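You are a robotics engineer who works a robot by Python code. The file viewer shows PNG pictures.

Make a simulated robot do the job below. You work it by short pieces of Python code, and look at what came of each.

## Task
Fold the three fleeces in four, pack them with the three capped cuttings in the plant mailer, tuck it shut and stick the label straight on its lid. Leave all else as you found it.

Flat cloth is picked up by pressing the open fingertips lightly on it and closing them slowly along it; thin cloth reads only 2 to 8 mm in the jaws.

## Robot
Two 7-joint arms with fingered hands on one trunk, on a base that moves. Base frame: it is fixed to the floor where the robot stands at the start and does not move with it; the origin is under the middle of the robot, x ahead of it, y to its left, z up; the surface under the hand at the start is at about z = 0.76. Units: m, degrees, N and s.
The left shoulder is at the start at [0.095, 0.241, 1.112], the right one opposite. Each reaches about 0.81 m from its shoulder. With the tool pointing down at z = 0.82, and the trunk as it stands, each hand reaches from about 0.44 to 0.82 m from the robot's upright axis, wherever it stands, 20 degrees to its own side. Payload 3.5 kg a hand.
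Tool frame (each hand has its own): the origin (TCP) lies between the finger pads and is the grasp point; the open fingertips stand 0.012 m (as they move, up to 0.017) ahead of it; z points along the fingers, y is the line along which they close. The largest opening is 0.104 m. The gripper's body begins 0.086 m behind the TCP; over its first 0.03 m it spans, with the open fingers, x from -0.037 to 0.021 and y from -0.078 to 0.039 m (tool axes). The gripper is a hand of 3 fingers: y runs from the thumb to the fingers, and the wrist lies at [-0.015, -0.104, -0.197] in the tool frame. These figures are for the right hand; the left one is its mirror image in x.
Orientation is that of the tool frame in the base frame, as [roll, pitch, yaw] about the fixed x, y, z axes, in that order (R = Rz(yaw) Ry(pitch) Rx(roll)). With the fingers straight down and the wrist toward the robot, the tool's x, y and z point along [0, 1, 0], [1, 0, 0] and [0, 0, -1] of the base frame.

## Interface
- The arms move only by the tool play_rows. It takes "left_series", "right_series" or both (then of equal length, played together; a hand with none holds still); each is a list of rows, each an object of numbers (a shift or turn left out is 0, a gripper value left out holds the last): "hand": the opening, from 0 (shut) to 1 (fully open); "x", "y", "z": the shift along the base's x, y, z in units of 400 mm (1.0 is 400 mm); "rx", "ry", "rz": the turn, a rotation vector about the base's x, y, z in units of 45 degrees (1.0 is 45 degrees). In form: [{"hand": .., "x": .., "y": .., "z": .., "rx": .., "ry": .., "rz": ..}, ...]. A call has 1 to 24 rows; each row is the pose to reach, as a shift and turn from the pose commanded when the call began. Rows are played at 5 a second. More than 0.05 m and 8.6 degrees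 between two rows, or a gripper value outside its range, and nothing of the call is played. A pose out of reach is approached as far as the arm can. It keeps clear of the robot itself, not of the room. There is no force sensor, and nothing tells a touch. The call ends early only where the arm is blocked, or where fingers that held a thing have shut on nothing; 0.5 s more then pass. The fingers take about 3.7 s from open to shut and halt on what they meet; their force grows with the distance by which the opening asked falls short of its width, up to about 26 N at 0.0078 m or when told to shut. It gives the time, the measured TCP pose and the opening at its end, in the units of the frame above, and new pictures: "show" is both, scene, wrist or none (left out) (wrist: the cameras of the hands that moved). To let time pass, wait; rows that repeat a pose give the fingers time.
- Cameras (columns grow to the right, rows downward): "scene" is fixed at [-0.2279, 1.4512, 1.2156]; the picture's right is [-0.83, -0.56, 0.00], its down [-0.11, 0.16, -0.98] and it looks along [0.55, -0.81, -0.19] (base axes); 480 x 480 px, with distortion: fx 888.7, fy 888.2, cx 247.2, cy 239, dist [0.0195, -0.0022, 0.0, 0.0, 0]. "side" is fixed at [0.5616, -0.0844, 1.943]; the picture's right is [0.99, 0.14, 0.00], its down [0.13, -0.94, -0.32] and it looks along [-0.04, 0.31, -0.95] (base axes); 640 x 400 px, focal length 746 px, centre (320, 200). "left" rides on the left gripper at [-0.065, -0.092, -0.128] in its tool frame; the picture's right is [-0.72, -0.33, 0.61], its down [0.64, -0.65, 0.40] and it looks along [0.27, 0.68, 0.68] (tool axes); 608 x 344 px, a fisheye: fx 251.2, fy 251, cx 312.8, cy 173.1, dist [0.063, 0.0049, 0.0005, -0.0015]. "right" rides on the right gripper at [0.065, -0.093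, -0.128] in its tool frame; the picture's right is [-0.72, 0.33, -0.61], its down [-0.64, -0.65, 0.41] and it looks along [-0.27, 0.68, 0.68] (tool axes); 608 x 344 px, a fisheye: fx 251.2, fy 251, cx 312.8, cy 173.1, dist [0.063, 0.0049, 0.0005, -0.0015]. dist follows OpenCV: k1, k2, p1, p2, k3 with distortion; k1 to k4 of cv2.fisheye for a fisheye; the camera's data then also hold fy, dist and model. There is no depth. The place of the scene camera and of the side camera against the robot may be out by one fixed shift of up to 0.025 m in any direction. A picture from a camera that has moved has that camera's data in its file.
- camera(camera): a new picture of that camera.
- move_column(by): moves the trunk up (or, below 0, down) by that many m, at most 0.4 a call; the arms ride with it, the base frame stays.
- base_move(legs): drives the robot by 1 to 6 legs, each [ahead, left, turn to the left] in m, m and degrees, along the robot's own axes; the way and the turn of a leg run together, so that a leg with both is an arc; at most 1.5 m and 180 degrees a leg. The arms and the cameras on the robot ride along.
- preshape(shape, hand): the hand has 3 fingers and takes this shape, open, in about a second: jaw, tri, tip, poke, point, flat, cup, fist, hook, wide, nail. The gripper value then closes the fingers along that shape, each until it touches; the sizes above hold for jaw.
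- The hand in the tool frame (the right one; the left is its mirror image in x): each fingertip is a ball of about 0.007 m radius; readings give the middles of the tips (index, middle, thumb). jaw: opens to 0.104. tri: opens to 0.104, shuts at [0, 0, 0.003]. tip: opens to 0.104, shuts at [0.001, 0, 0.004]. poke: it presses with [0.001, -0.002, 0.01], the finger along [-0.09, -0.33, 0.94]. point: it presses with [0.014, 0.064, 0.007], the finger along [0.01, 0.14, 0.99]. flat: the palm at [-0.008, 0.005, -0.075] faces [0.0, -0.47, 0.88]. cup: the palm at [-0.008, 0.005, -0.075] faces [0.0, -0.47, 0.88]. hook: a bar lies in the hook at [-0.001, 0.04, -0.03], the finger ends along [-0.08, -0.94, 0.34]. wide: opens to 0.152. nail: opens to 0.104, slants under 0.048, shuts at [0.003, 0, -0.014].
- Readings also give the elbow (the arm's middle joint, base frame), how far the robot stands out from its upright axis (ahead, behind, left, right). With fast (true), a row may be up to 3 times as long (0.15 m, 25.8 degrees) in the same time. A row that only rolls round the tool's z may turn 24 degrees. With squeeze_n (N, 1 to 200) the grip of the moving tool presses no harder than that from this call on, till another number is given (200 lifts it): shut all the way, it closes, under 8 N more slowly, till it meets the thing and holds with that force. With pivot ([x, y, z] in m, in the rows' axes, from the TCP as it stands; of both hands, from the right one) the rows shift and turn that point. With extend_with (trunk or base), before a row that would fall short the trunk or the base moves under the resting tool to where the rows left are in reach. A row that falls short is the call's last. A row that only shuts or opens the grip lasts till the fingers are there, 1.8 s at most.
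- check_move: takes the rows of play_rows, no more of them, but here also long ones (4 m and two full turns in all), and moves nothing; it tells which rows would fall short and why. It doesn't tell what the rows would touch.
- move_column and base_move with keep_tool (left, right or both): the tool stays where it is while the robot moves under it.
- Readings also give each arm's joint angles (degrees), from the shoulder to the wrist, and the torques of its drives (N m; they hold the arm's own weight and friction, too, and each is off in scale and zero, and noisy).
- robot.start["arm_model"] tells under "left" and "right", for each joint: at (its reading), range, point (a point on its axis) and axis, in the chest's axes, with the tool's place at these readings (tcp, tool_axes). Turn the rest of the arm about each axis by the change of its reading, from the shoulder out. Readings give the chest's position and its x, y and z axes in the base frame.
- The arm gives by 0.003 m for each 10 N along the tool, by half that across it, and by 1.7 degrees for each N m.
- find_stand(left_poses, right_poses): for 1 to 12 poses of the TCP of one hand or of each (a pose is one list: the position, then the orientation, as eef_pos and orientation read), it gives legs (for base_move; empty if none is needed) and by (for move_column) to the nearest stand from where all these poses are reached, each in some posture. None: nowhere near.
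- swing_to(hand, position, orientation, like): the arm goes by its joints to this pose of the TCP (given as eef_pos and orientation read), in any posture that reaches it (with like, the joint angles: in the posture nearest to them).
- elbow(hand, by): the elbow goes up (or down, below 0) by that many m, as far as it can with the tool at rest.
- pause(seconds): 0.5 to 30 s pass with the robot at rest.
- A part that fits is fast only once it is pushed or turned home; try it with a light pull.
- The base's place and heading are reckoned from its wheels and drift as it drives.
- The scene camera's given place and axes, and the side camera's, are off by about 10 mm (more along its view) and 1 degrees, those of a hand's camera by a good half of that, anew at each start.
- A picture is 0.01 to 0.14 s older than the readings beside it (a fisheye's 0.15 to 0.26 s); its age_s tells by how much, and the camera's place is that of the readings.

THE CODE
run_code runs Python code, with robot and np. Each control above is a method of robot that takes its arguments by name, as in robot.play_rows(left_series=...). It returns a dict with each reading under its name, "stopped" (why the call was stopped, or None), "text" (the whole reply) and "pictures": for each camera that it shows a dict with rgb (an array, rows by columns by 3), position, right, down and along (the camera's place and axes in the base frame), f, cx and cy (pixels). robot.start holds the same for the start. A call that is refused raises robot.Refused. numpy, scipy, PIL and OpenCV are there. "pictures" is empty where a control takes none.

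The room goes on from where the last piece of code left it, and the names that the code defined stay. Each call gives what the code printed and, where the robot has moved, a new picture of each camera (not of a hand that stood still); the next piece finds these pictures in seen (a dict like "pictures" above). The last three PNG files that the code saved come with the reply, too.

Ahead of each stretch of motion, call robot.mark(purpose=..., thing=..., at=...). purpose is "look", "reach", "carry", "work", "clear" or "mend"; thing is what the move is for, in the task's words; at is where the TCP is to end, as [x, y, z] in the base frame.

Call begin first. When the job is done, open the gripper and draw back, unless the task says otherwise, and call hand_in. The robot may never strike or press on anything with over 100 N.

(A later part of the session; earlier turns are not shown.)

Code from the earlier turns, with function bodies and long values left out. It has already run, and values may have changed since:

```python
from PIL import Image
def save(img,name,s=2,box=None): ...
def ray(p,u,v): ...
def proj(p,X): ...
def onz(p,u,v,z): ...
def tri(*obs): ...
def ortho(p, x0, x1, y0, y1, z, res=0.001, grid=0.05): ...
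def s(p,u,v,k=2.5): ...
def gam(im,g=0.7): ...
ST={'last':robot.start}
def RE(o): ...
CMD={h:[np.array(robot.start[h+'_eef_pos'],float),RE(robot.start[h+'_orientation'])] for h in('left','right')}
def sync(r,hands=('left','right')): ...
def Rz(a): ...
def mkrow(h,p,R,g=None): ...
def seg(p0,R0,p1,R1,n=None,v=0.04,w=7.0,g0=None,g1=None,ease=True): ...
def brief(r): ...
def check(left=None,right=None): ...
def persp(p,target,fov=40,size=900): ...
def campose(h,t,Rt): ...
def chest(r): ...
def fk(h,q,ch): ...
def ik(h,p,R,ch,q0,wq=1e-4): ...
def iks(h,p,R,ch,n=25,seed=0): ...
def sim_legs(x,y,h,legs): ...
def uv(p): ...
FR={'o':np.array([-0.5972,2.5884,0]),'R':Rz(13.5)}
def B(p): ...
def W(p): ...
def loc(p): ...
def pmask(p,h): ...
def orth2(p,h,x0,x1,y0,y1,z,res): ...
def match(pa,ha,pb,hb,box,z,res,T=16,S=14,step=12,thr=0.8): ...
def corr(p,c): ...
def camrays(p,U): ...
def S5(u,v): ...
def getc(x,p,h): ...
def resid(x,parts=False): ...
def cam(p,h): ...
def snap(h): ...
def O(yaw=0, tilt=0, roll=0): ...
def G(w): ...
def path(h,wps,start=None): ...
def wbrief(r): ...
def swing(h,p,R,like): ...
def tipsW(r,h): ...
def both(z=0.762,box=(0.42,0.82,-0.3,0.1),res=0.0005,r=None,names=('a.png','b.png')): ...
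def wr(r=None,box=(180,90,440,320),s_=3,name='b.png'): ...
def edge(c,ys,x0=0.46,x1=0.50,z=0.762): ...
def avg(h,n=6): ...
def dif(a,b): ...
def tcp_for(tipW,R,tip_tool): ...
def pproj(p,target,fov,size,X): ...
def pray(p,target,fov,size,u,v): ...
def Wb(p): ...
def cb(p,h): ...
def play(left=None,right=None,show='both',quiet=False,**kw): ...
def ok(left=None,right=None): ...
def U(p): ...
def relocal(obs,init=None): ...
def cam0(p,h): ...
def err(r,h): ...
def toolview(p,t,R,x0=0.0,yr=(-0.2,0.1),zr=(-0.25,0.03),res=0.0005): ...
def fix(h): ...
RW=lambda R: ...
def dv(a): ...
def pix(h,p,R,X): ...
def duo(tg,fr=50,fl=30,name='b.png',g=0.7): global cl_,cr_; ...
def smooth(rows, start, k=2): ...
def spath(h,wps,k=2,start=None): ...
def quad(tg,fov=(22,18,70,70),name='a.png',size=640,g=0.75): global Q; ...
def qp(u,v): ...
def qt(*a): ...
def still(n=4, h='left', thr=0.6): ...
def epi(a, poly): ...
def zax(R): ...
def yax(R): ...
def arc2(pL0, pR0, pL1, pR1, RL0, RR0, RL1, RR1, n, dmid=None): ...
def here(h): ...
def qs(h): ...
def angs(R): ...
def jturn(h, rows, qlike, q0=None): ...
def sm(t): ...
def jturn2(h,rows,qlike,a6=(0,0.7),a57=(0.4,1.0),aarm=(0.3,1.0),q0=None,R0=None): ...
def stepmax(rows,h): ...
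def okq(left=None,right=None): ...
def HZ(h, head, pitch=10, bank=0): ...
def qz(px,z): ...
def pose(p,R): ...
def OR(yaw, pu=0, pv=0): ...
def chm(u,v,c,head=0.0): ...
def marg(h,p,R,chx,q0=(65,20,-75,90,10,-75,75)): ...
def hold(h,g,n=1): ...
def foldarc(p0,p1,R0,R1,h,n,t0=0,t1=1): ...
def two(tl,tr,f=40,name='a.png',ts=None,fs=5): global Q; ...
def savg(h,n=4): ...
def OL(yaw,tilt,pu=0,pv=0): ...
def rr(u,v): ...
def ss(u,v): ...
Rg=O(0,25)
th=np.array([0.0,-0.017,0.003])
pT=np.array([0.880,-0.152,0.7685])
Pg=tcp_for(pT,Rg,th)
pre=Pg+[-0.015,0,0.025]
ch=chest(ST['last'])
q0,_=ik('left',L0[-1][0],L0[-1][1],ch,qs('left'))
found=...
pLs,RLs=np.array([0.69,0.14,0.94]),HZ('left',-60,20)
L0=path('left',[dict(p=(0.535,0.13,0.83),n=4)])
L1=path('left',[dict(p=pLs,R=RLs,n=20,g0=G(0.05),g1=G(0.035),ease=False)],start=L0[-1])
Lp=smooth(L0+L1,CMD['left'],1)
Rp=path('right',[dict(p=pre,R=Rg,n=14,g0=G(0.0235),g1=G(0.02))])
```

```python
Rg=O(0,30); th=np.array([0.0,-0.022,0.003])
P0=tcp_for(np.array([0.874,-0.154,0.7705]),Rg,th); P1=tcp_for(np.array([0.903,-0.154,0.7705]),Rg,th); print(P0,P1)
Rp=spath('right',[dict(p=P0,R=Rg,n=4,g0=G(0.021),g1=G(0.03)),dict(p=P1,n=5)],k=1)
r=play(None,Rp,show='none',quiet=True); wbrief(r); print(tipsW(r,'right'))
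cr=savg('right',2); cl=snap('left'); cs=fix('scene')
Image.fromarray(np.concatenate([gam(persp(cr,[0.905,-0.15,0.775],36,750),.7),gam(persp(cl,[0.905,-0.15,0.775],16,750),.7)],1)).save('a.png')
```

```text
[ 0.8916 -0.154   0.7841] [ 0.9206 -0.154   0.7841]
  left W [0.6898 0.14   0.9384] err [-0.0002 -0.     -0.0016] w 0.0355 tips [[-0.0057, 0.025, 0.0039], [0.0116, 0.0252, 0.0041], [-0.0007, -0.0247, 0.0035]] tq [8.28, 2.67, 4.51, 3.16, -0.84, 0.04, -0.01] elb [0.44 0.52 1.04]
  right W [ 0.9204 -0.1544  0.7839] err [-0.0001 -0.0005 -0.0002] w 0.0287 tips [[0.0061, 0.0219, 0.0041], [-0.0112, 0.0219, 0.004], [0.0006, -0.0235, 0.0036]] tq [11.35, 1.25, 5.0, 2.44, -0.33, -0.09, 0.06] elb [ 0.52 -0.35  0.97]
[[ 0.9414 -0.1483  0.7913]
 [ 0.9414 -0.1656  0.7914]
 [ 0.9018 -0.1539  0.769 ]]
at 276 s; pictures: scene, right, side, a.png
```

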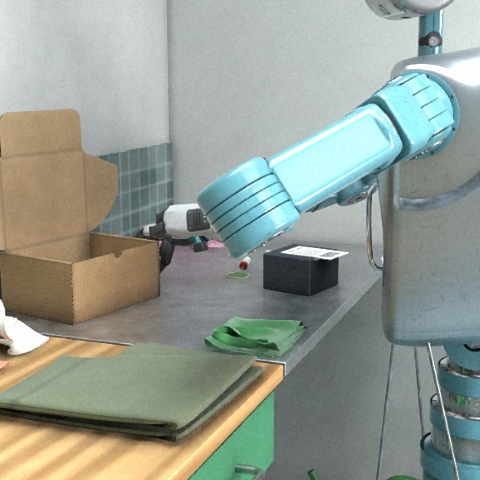

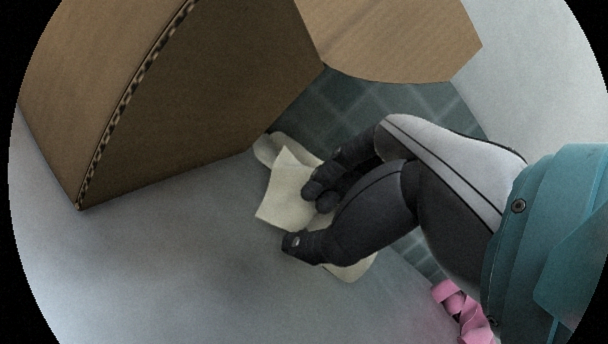

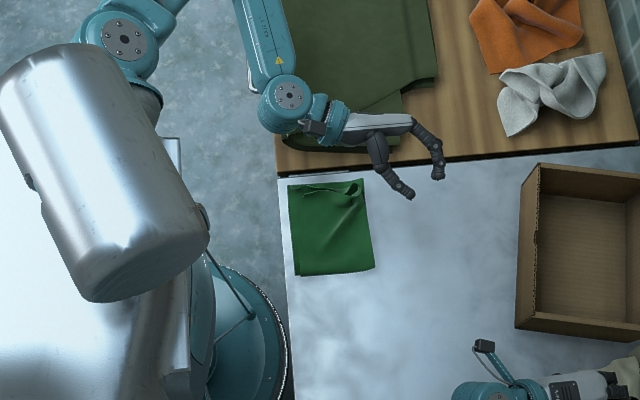

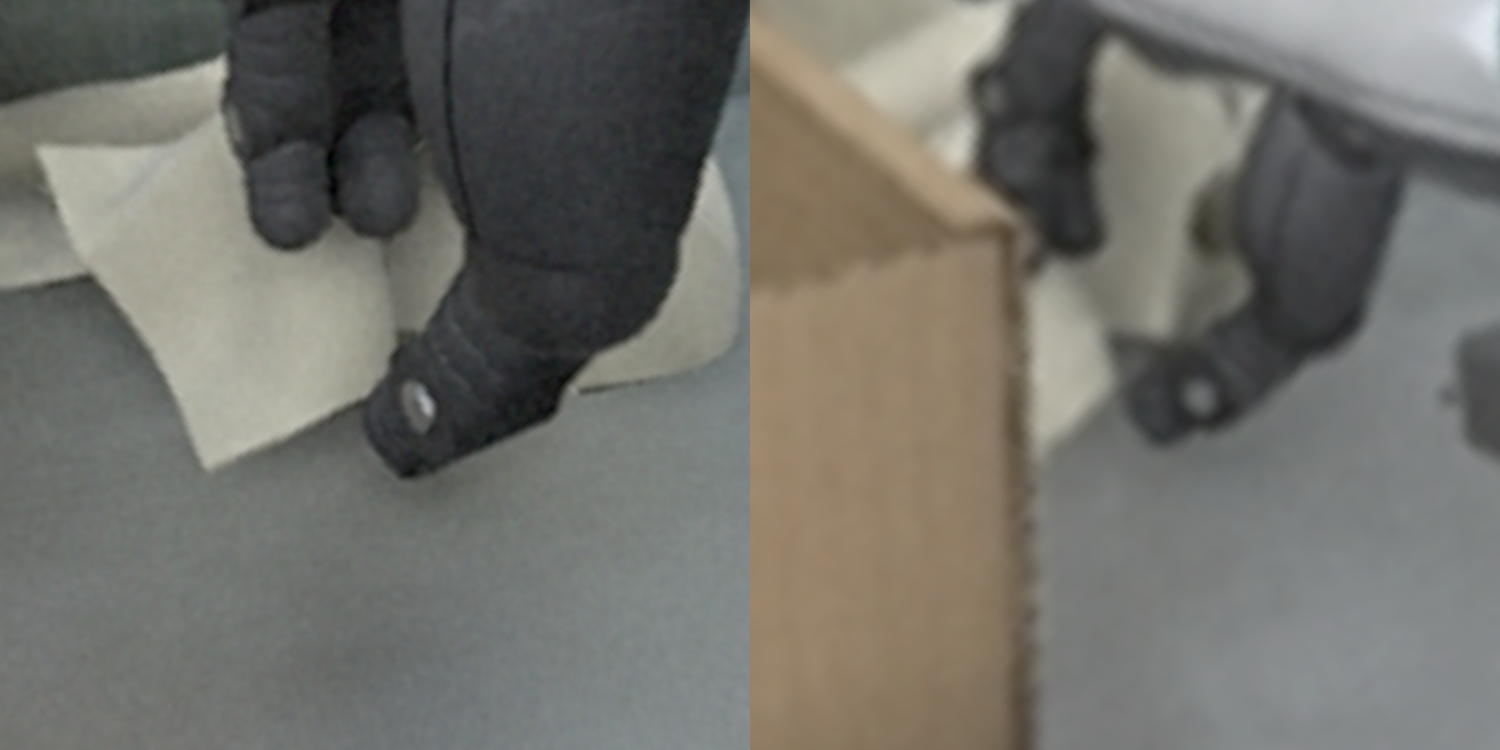

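```python
Rg=O(8,4); th=np.array([0.0006,-0.0235,0.0036])
Rp=[]
for t in (0.25,0.5,0.75,1.0):
    R_=O(8*t,30-26*t); Rp.append((B(tcp_for(np.array([0.901,-0.152,0.7692]),R_,th)),R_,None))
Pg=W(Rp[-1][0]); print(Pg)
Rp+=path('right',[dict(p=Pg+[0.004,0,-0.0012],n=4,g0=G(0.029),g1=G(0.008),ease=False)],start=Rp[-1])
Rp+=[(Rp[-1][0],Rp[-1][1],0.0)]*2
if ok(None,Rp):
    r=play(None,Rp,show='none',quiet=True,squeeze_n=12); wbrief(r); print(tipsW(r,'right'))
    cr=savg('right',2); cl=snap('left')
    Image.fromarray(np.concatenate([gam(persp(cr,[0.925,-0.15,0.775],36,750),.7),gam(persp(cl,[0.925,-0.15,0.775],16,750),.7)],1)).save('a.png')
```

```text
[ 0.924  -0.1494  0.7744]
  left W [0.6897 0.14   0.9385] err [-0.0003 -0.     -0.0015] w 0.0355 tips [[-0.0057, 0.025, 0.0039], [0.0116, 0.0252, 0.0041], [-0.0007, -0.0247, 0.0035]] tq [8.23, 2.74, 4.43, 3.17, -0.85, 0.04, -0.01] elb [0.44 0.52 1.04]
  right W [ 0.9281 -0.1489  0.7734] err [-0.0001  0.0005  0.0002] w 0.0 tips [[0.0057, 0.005, 0.0052], [-0.0111, -0.0003, 0.003], [-0.0015, -0.002, 0.0043]] tq [13.02, 1.06, 4.4, 1.49, -0.01, 0.25, 0.04] elb [ 0.58 -0.31  1.03]
[[ 0.9326 -0.1425  0.7686]
 [ 0.9296 -0.1599  0.7704]
 [ 0.9266 -0.1506  0.769 ]]
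at 280 s; pictures: scene, right, side, a.png
```

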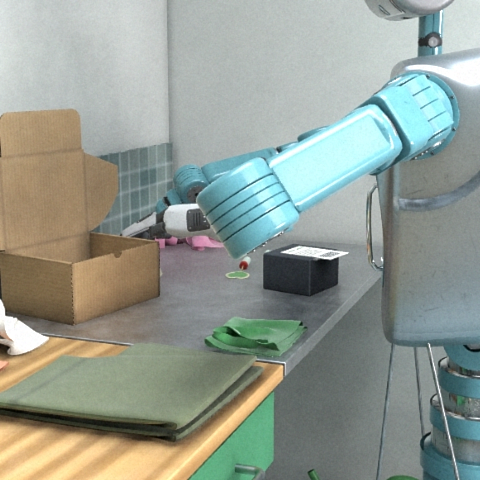

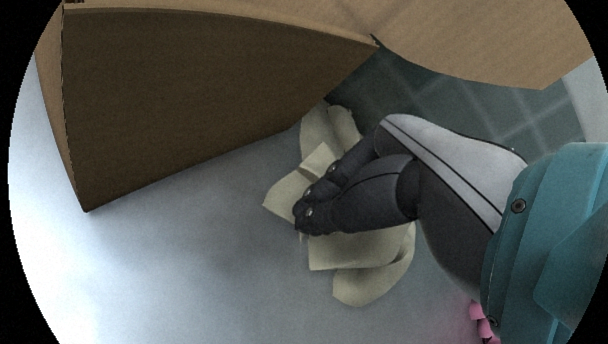

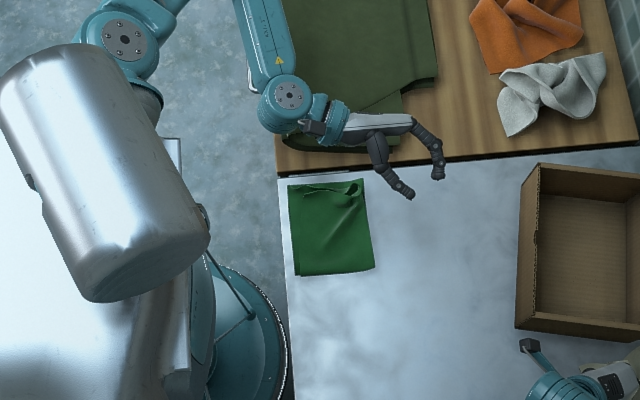

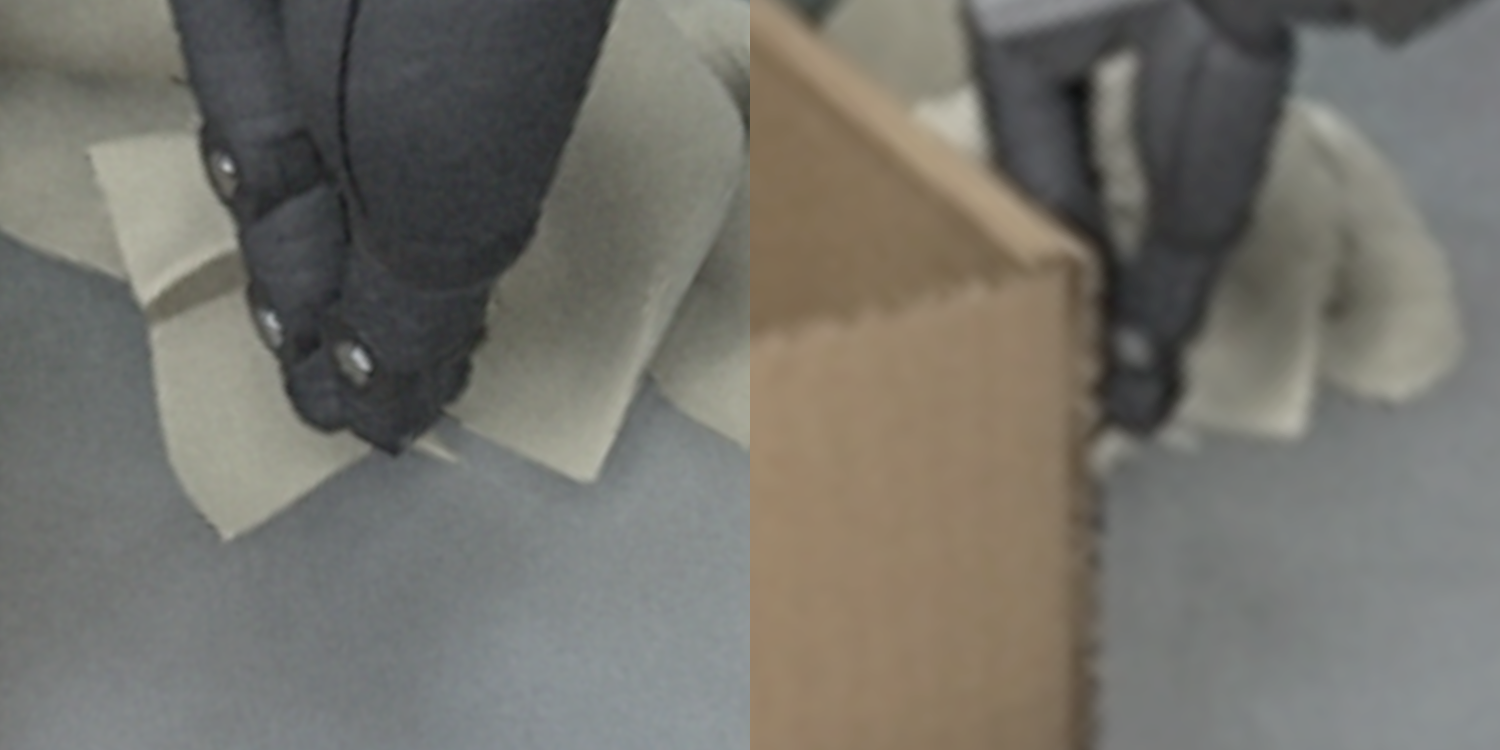

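```python
robot.mark(purpose='mend',thing='beige fleece',at=list(B(here('right')+[-0.03,-0.01,0.05])))
Rp=path('right',[dict(p=here('right')+[-0.03,-0.015,0.05],R=O(8,6),n=5)])
r=play(None,Rp,show='none',quiet=True); wbrief(r)
quad(np.array([0.95,-0.17,0.78]),fov=(7,12,22,55),size=760,g=0.7)
```

```text
left W [0.69   0.1402 0.9383] err [-0.      0.0002 -0.0017] w 0.0355 tips [[-0.0057, 0.025, 0.0039], [0.0116, 0.0252, 0.0041], [-0.0007, -0.0247, 0.0035]] tq [8.24, 2.08, 4.39, 3.3, -0.83, 0.0, -0.01] elb [0.44 0.52 1.04]
  right W [ 0.898  -0.1643  0.822 ] err [-0.      0.     -0.0012] w 0.0 tips [[0.0064, 0.0043, 0.0049], [-0.0098, 0.0018, 0.0031], [0.0, -0.0042, 0.0027]] tq [13.76, 0.32, 5.93, 1.18, -0.07, 0.41, 0.04] elb [ 0.56 -0.37  1.05]
at 283 s; pictures: scene, right, side, a.png
```

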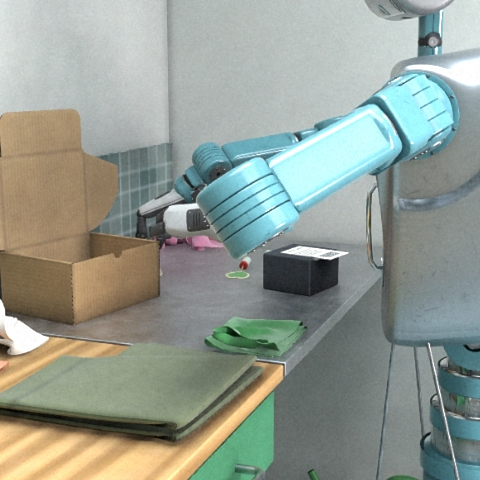

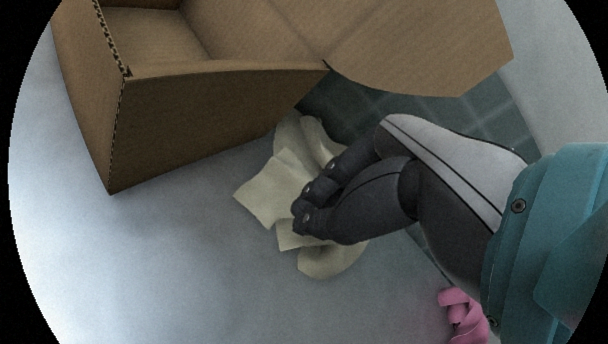

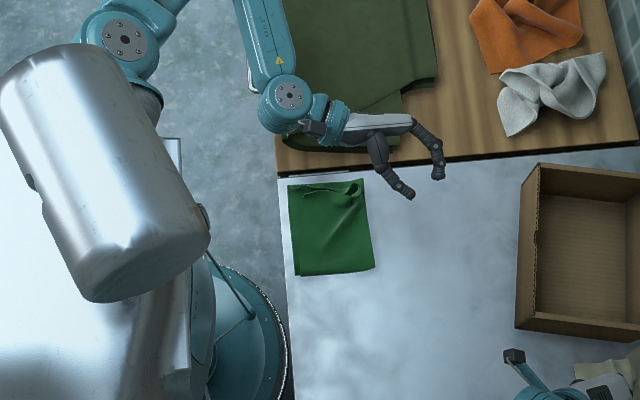

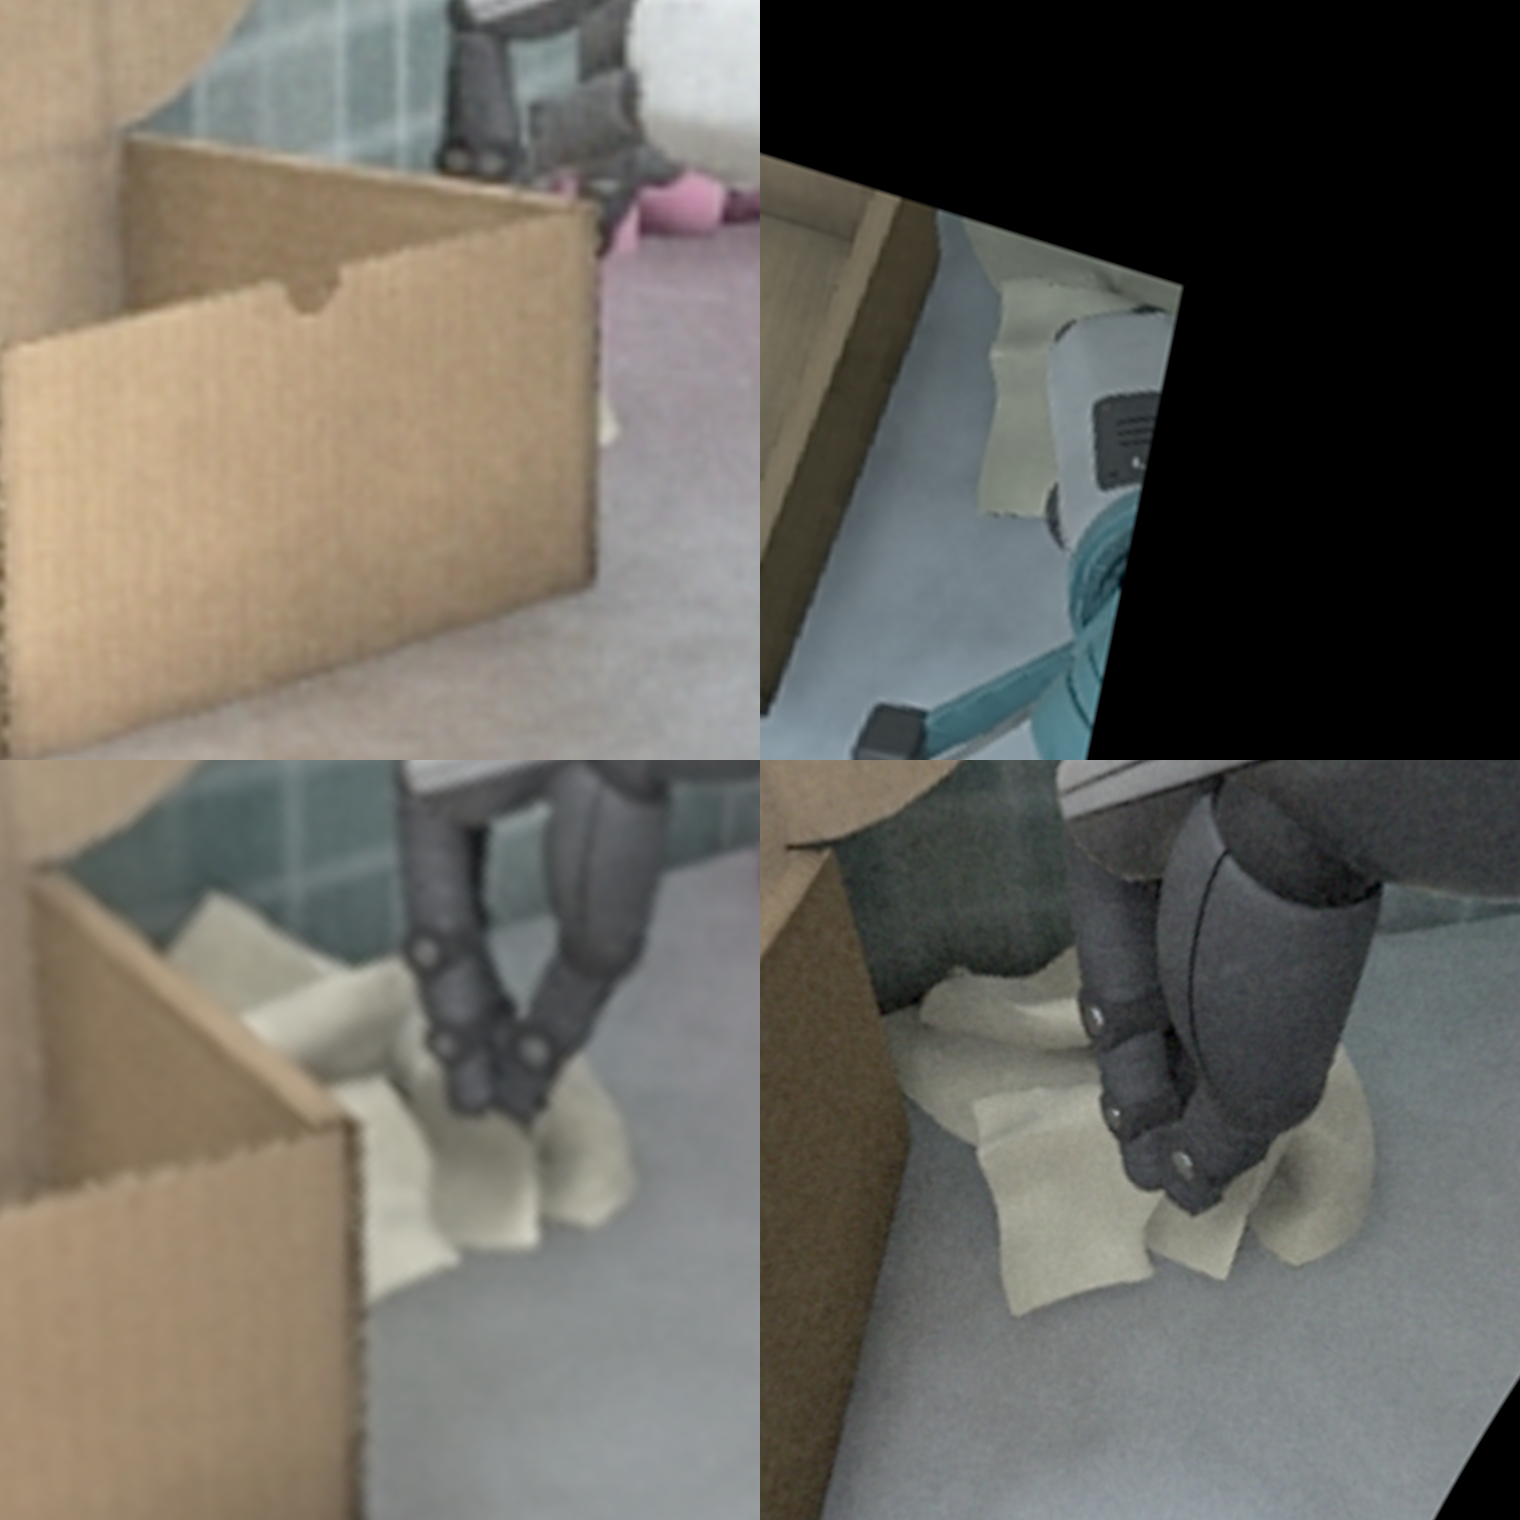

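```python
print('pleat2 tip',qt((1228,1278),(537,1247)))
print('flap right',qt((1153,1275),(458,1260)))
print('lobe tip',qt((1298,1265),(598,1226)), 'lobe right',qt((1372,1190),(635,1185)))
print('lobe in',qt((1250,1220),(543,1215)))
print('corner',qt((1015,1316),(979,512)))
cr=savg('right',4); cl=savg('left',4)
Image.fromarray(np.concatenate([gam(persp(cr,[0.94,-0.2,0.78],34,800),.8),gam(persp(cl,[0.94,-0.2,0.78],13,800),.8)],1)).save('a.png')
```

```text
pleat2 tip (array([ 0.8992, -0.1845,  0.76  ]), [0.001, 0.001])
flap right (array([ 0.9076, -0.1618,  0.7605]), [0.0003, 0.0003])
lobe tip (array([ 0.8983, -0.209 ,  0.7583]), [0.0013, 0.0013]) lobe right (array([ 0.9328, -0.2626,  0.7404]), [0.0038, 0.0038])
lobe in (array([ 0.9172, -0.202 ,  0.7587]), [0.0041, 0.0041])
corner (array([ 0.903 , -0.1182,  0.7635]), [0.0011, 0.0011])
at 283 s; pictures: a.png
```

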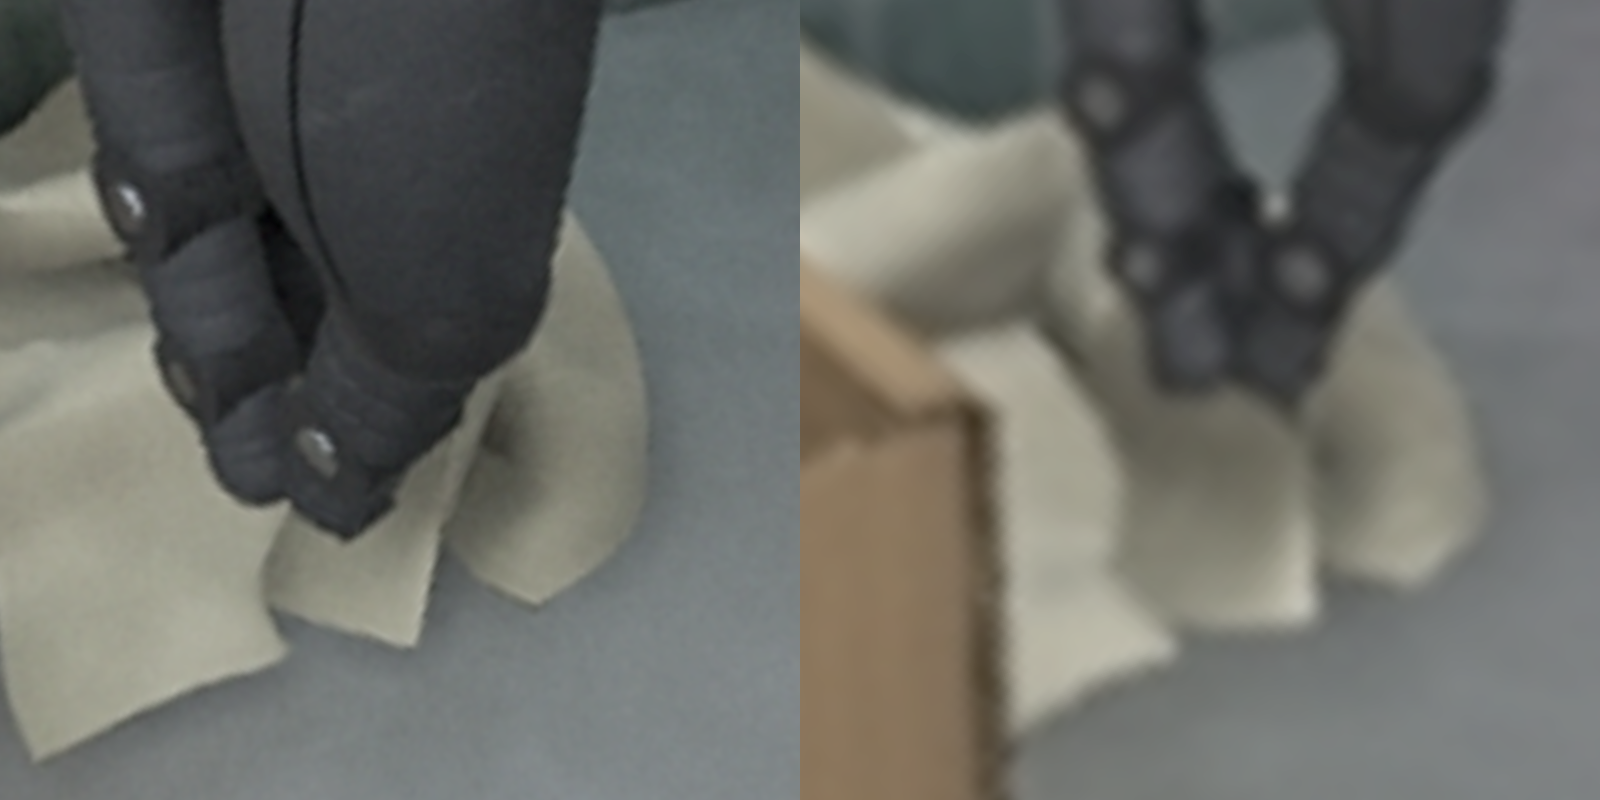

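```python
Pg=np.array([0.926,-0.187,0.7745]); Rg=OL(60,-4,14)
print(angs(Rg),Pg[2]+ (FR['R'].inv()*Rg).apply([[0.006,0.022,0.004],[-0.011,0.022,0.004],[0,-0.0235,0.003]])[:,2])
Rp=spath('right',[dict(p=Pg+[-0.012,0.002,0.052],R=Rg,n=9,g0=0,g1=G(0.03)),dict(p=Pg,n=6)],k=1)
if ok(None,Rp):
    robot.mark(purpose='mend',thing='beige fleece',at=list(B(Pg)))
    r=play(None,Rp,show='none',quiet=True); wbrief(r); print(tipsW(r,'right'))
    cr=savg('right',2); cl=snap('left')
    Image.fromarray(np.concatenate([gam(persp(cr,Pg,40,750),.7),gam(persp(cl,Pg,16,750),.7)],1)).save('a.png')
```

```text
(array([ 0.21, -0.06, -0.98]), array([0.5 , 0.86, 0.05])) [0.7705 0.7741 0.7703]
  left W [0.6897 0.14   0.9386] err [-0.0003 -0.     -0.0014] w 0.0355 tips [[-0.0057, 0.025, 0.0039], [0.0116, 0.0252, 0.0041], [-0.0007, -0.0247, 0.0035]] tq [7.87, 2.67, 4.39, 3.0, -0.87, 0.05, 0.0] elb [0.44 0.52 1.04]
  right W [ 0.9265 -0.1869  0.7742] err [ 0.0004  0.0002 -0.0003] w 0.0319 tips [[0.0058, 0.0221, 0.0043], [-0.0117, 0.0221, 0.0046], [-0.0006, -0.0239, 0.0023]] tq [14.04, 0.41, 4.25, 1.35, 0.35, 0.09, -0.02] elb [ 0.58 -0.31  1.03]
[[ 0.9336 -0.1652  0.7701]
 [ 0.9484 -0.174   0.7734]
 [ 0.9154 -0.2079  0.7707]]
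at 287 s; pictures: scene, right, side, a.png
```

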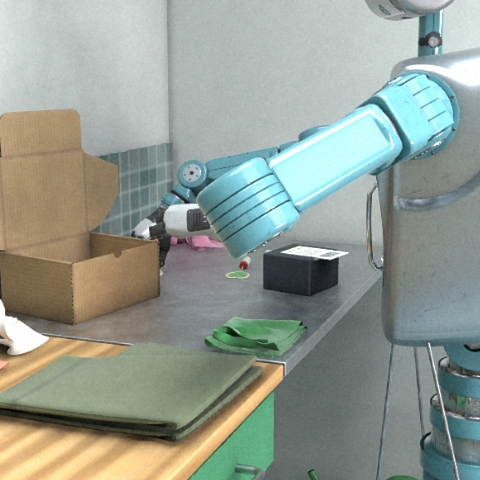

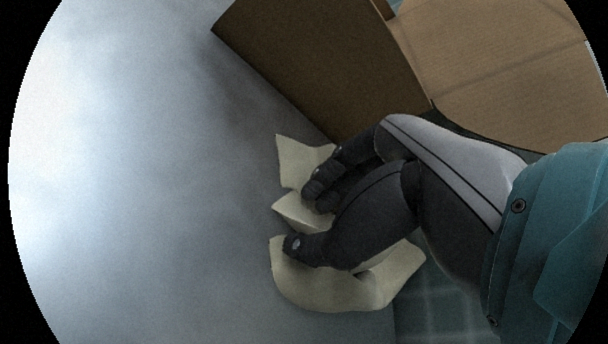

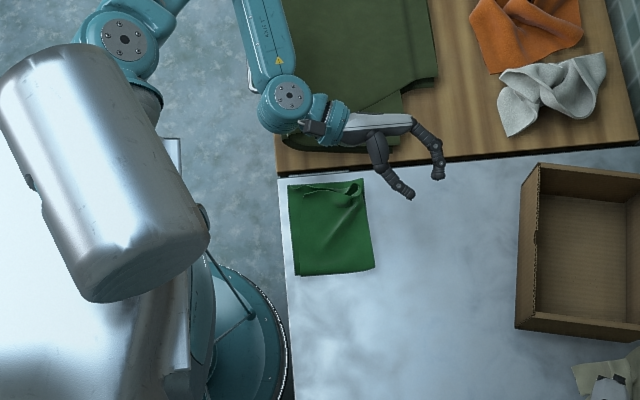

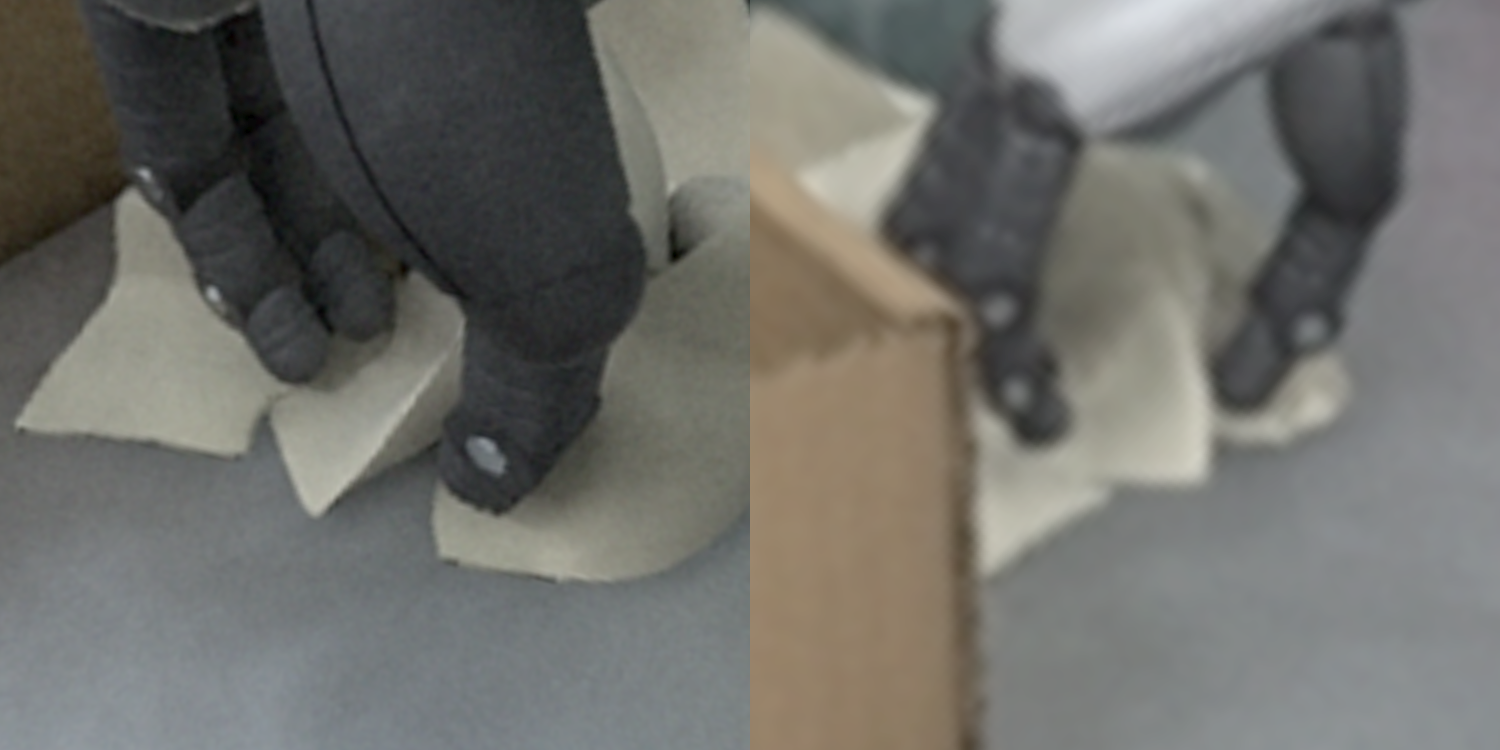

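```python
r=play(None,hold('right',0.0,3),show='none',quiet=True,squeeze_n=15); wbrief(r)
robot.mark(purpose='carry',thing='beige fleece',at=list(B(np.array([0.74,-0.03,1.15]))))
Rp=path('right',[dict(p=Pg+[-0.04,0.0,0.12],R=OL(45,0,14),n=7)])
r=play(None,Rp,show='none',quiet=True); wbrief(r)
cr=savg('right',1); cl=snap('left')
Image.fromarray(np.concatenate([gam(persp(cr,here('right')-[0,0,0.04],60,750),.7),gam(persp(cl,here('right')-[0,0,0.04],30,750),.7)],1)).save('a.png')
```

```text
left W [0.6897 0.1401 0.9385] err [-0.0003  0.0001 -0.0015] w 0.0355 tips [[-0.0057, 0.025, 0.0039], [0.0116, 0.0252, 0.0041], [-0.0007, -0.0247, 0.0035]] tq [8.23, 2.72, 4.43, 3.12, -0.84, 0.04, 0.0] elb [0.44 0.52 1.04]
  right W [ 0.9267 -0.1868  0.7744] err [ 0.0006  0.0003 -0.0001] w 0.0 tips [[0.003, 0.0028, 0.0042], [-0.0085, 0.0009, 0.0047], [0.0, -0.0132, 0.004]] tq [13.29, 0.81, 3.4, 1.33, 0.24, 0.08, 0.03] elb [ 0.58 -0.31  1.03]
  left W [0.69   0.1402 0.9384] err [-0.      0.0002 -0.0016] w 0.0355 tips [[-0.0057, 0.025, 0.0039], [0.0116, 0.0252, 0.0041], [-0.0007, -0.0247, 0.0035]] tq [8.29, 2.53, 4.43, 3.12, -0.81, 0.03, -0.02] elb [0.44 0.52 1.04]
  right W [ 0.8864 -0.1866  0.8931] err [ 0.0003  0.0005 -0.0014] w 0.0 tips [[0.002, 0.003, 0.0035], [-0.0085, 0.0009, 0.0047], [0.0, -0.0132, 0.004]] tq [12.55, 0.88, 6.88, 1.13, 0.24, 0.52, 0.01] elb [ 0.54 -0.41  1.09]
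at 292 s; pictures: scene, right, side, a.png
```

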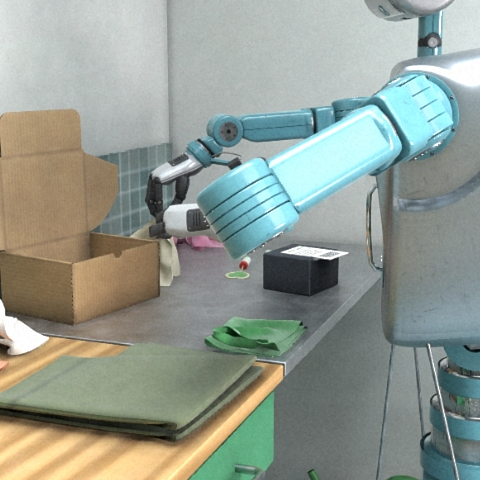

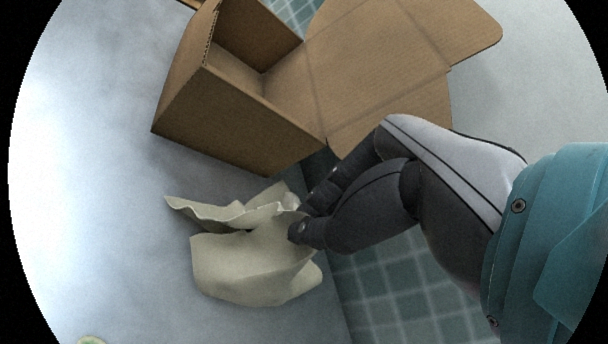

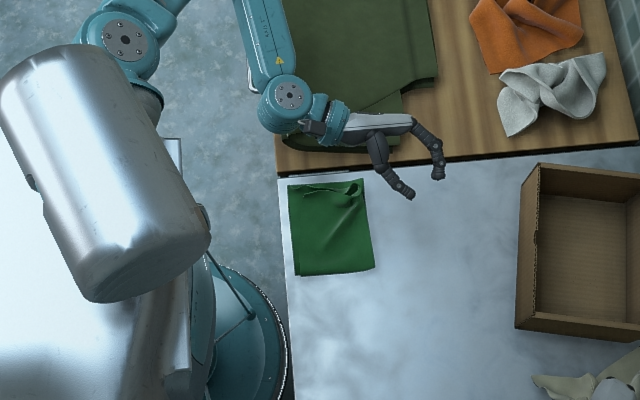

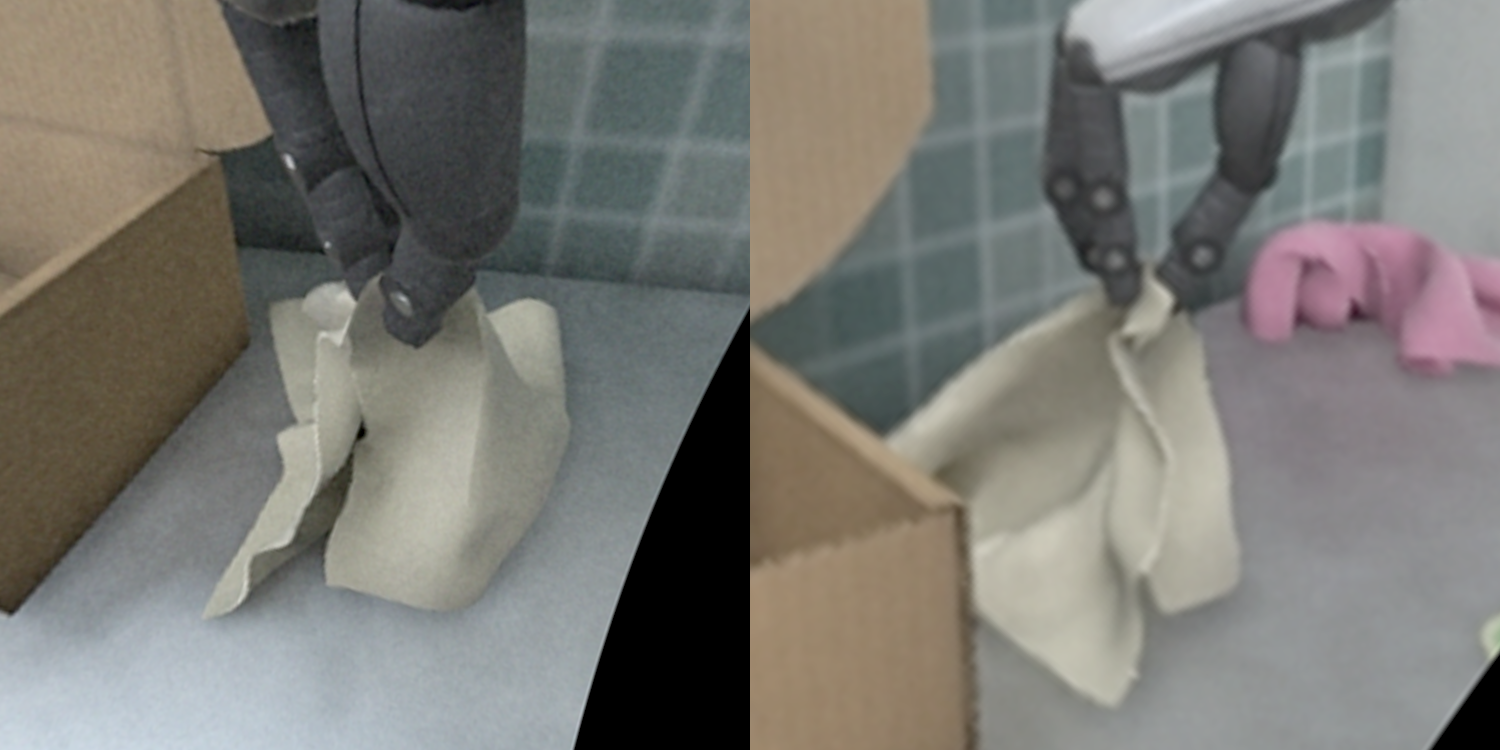

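```python
Rp=spath('right',[dict(p=(0.84,-0.18,1.05),R=OL(40,3,12),n=6),dict(p=(0.76,-0.14,1.10),R=OL(30,8,8),n=4),dict(p=(0.74,-0.04,1.10),R=OL(25,12,5),n=6,ease=True)],k=2)
if ok(None,Rp):
    r=play(None,Rp,show='none',quiet=True); wbrief(r); print(qs('right'))
    still(5,'left')
    quad(np.array([0.73,-0.03,0.95]),fov=(16,20,70,70),size=760,g=0.8)
```

```text
left W [0.6898 0.1398 0.9384] err [-0.0001 -0.0002 -0.0016] w 0.0355 tips [[-0.0057, 0.025, 0.0039], [0.0116, 0.0252, 0.0041], [-0.0007, -0.0247, 0.0035]] tq [8.43, 3.01, 4.41, 3.3, -0.84, 0.06, -0.01] elb [0.44 0.52 1.04]
  right W [ 0.7404 -0.0402  1.0993] err [ 0.0004 -0.0001 -0.0007] w 0.0 tips [[0.002, 0.003, 0.0035], [-0.0085, 0.0009, 0.0047], [0.0, -0.0132, 0.004]] tq [10.53, -0.23, 6.37, -0.65, -0.43, 0.4, 0.02] elb [ 0.55 -0.38  1.2 ]
[113.4  39.1 -78.5 120.8  61.4 -74.7  60.6]
diff 49.2 None | diff 44.2 None | diff 75.6 None | diff 55.2 None |
at 299 s; pictures: scene, right, side, a.png
```

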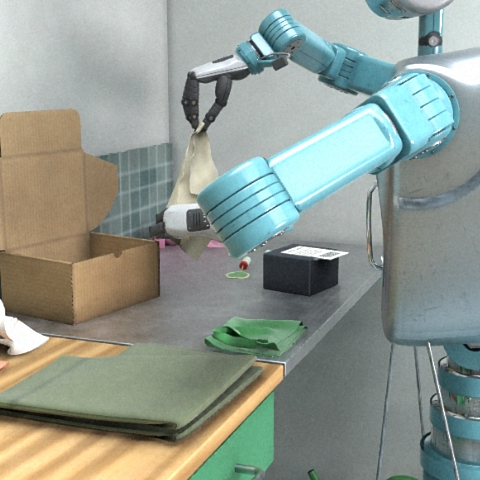

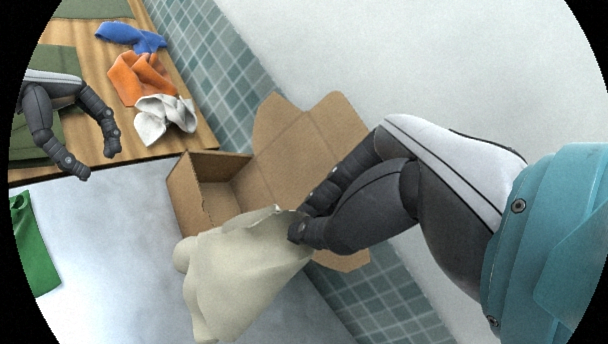

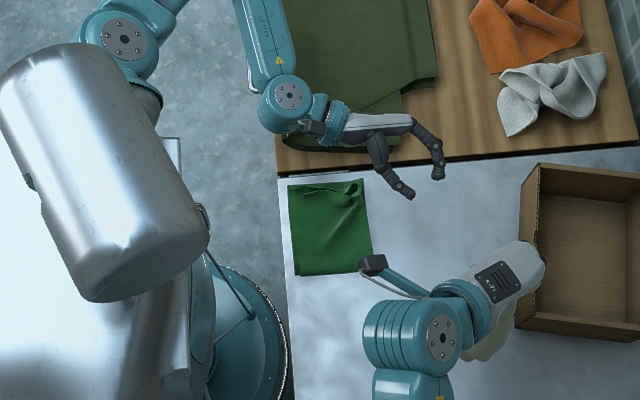

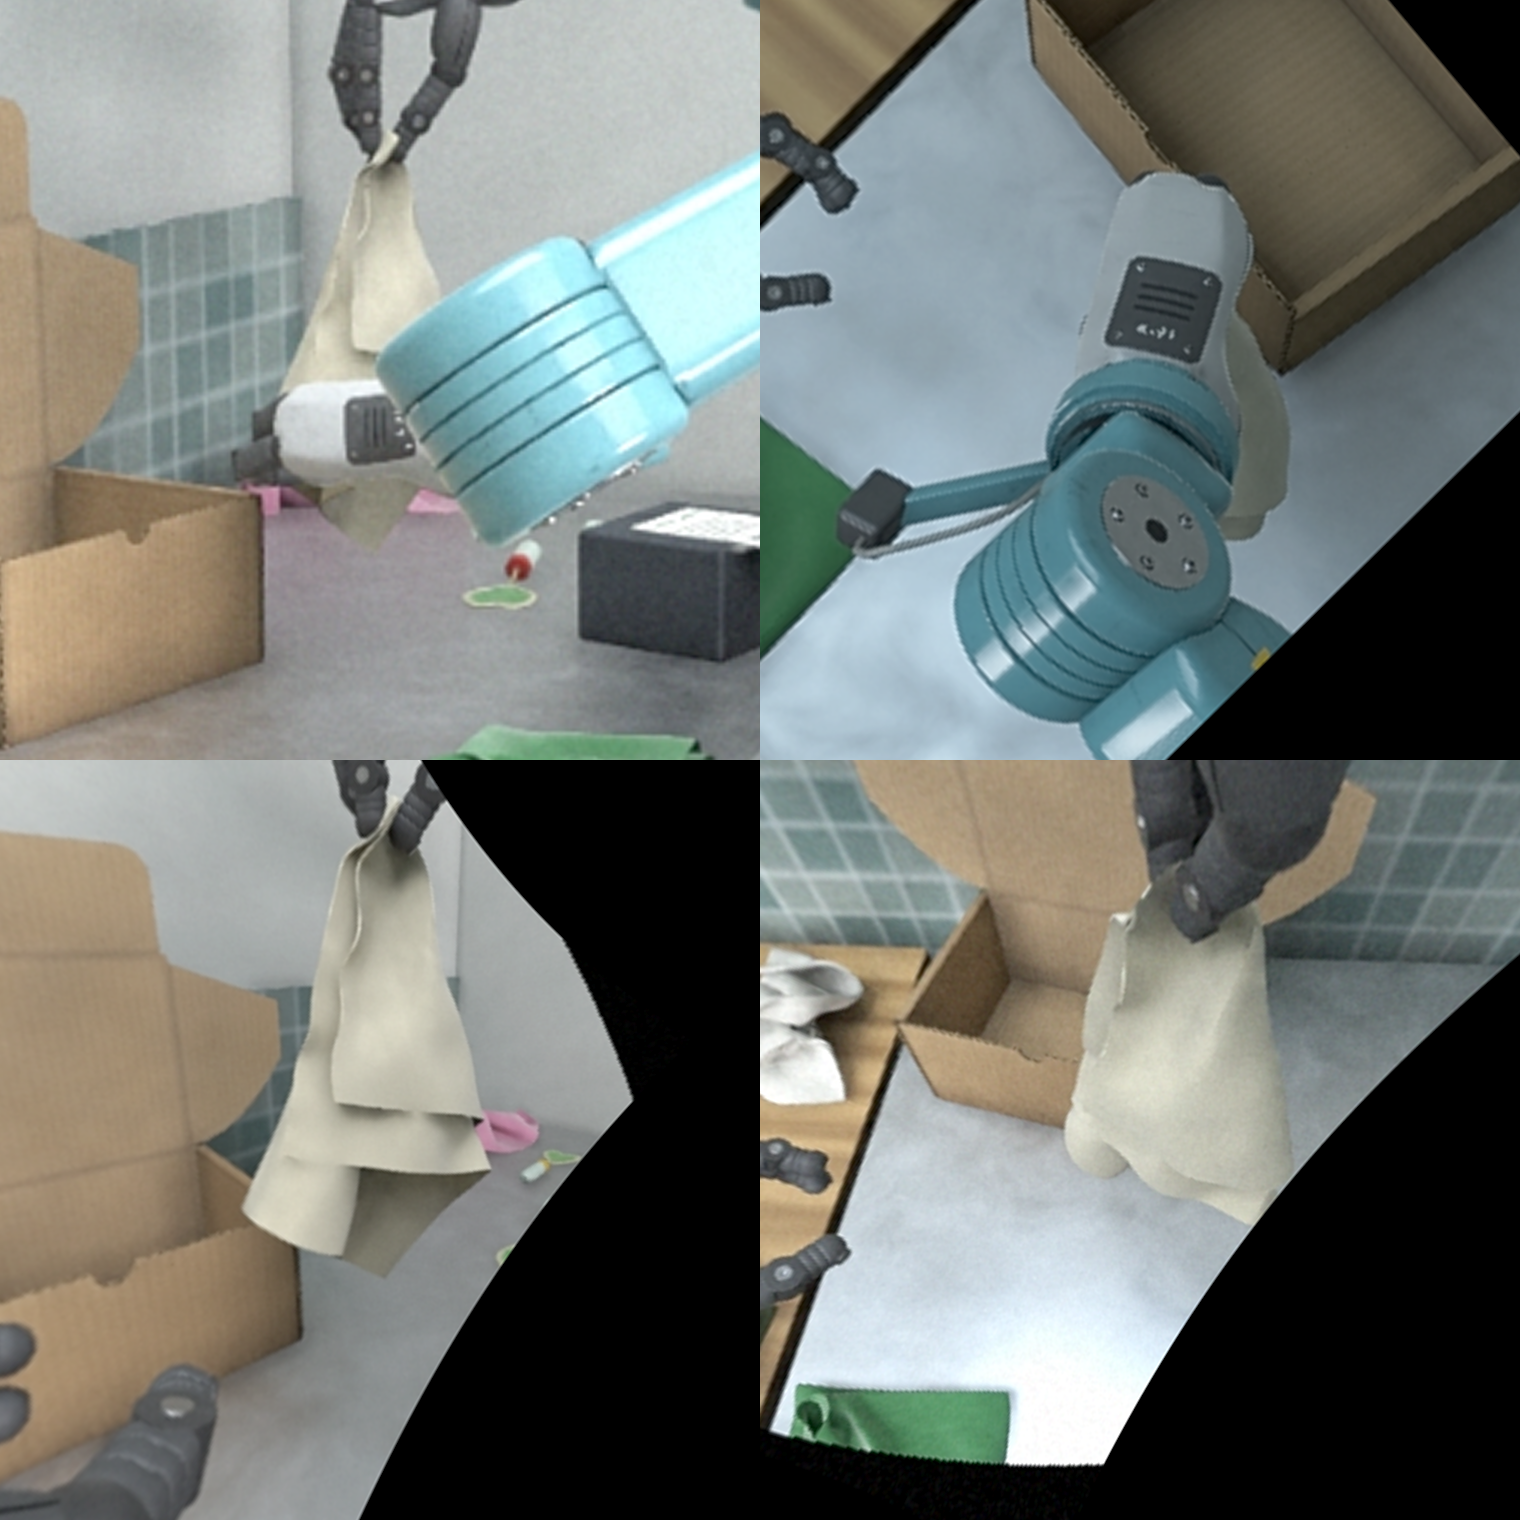

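```python
print(qt((352,348),(333,1102)), qt((1288,505),(482,1118)))
Rp=path('right',[dict(p=(0.745,-0.04,1.10),R=OL(82,8,8),n=12)])
if ok(None,Rp):
    robot.mark(purpose='work',thing='beige fleece',at=list(Rp[-1][0]))
    r=play(None,Rp,show='none',quiet=True); wbrief(r); print(qs('right'))
    still(8,'left')
    quad(np.array([0.735,-0.03,0.97]),fov=(12,14,55,70),size=760,g=0.9)
```

```text
(array([ 0.7373, -0.0044,  0.9732]), [0.0009, 0.0009]) (array([ 0.7263, -0.1236,  0.9414]), [0.0041, 0.0041])
  left W [0.6898 0.1399 0.9385] err [-0.0001 -0.0001 -0.0015] w 0.0355 tips [[-0.0057, 0.025, 0.0039], [0.0116, 0.0252, 0.0041], [-0.0007, -0.0247, 0.0035]] tq [8.26, 3.01, 4.5, 3.06, -0.86, 0.05, -0.02] elb [0.44 0.52 1.04]
  right W [ 0.7449 -0.0396  1.0993] err [-0.0002  0.0004 -0.0007] w 0.0 tips [[0.002, 0.003, 0.0035], [-0.0085, 0.0009, 0.0047], [0.0, -0.0132, 0.004]] tq [11.88, -1.32, 6.71, -0.33, 0.43, 0.46, 0.08] elb [ 0.56 -0.38  1.17]
[106.6  37.4 -70.4  94.1 108.6 -67.3 -25.9]
diff 3.7 None | diff 23.3 None | diff 13.7 None | diff 7.9 None | diff 13.7 None | diff 11.5 None | diff 9.2 None |
at 303 s; pictures: scene, right, side, a.png
```

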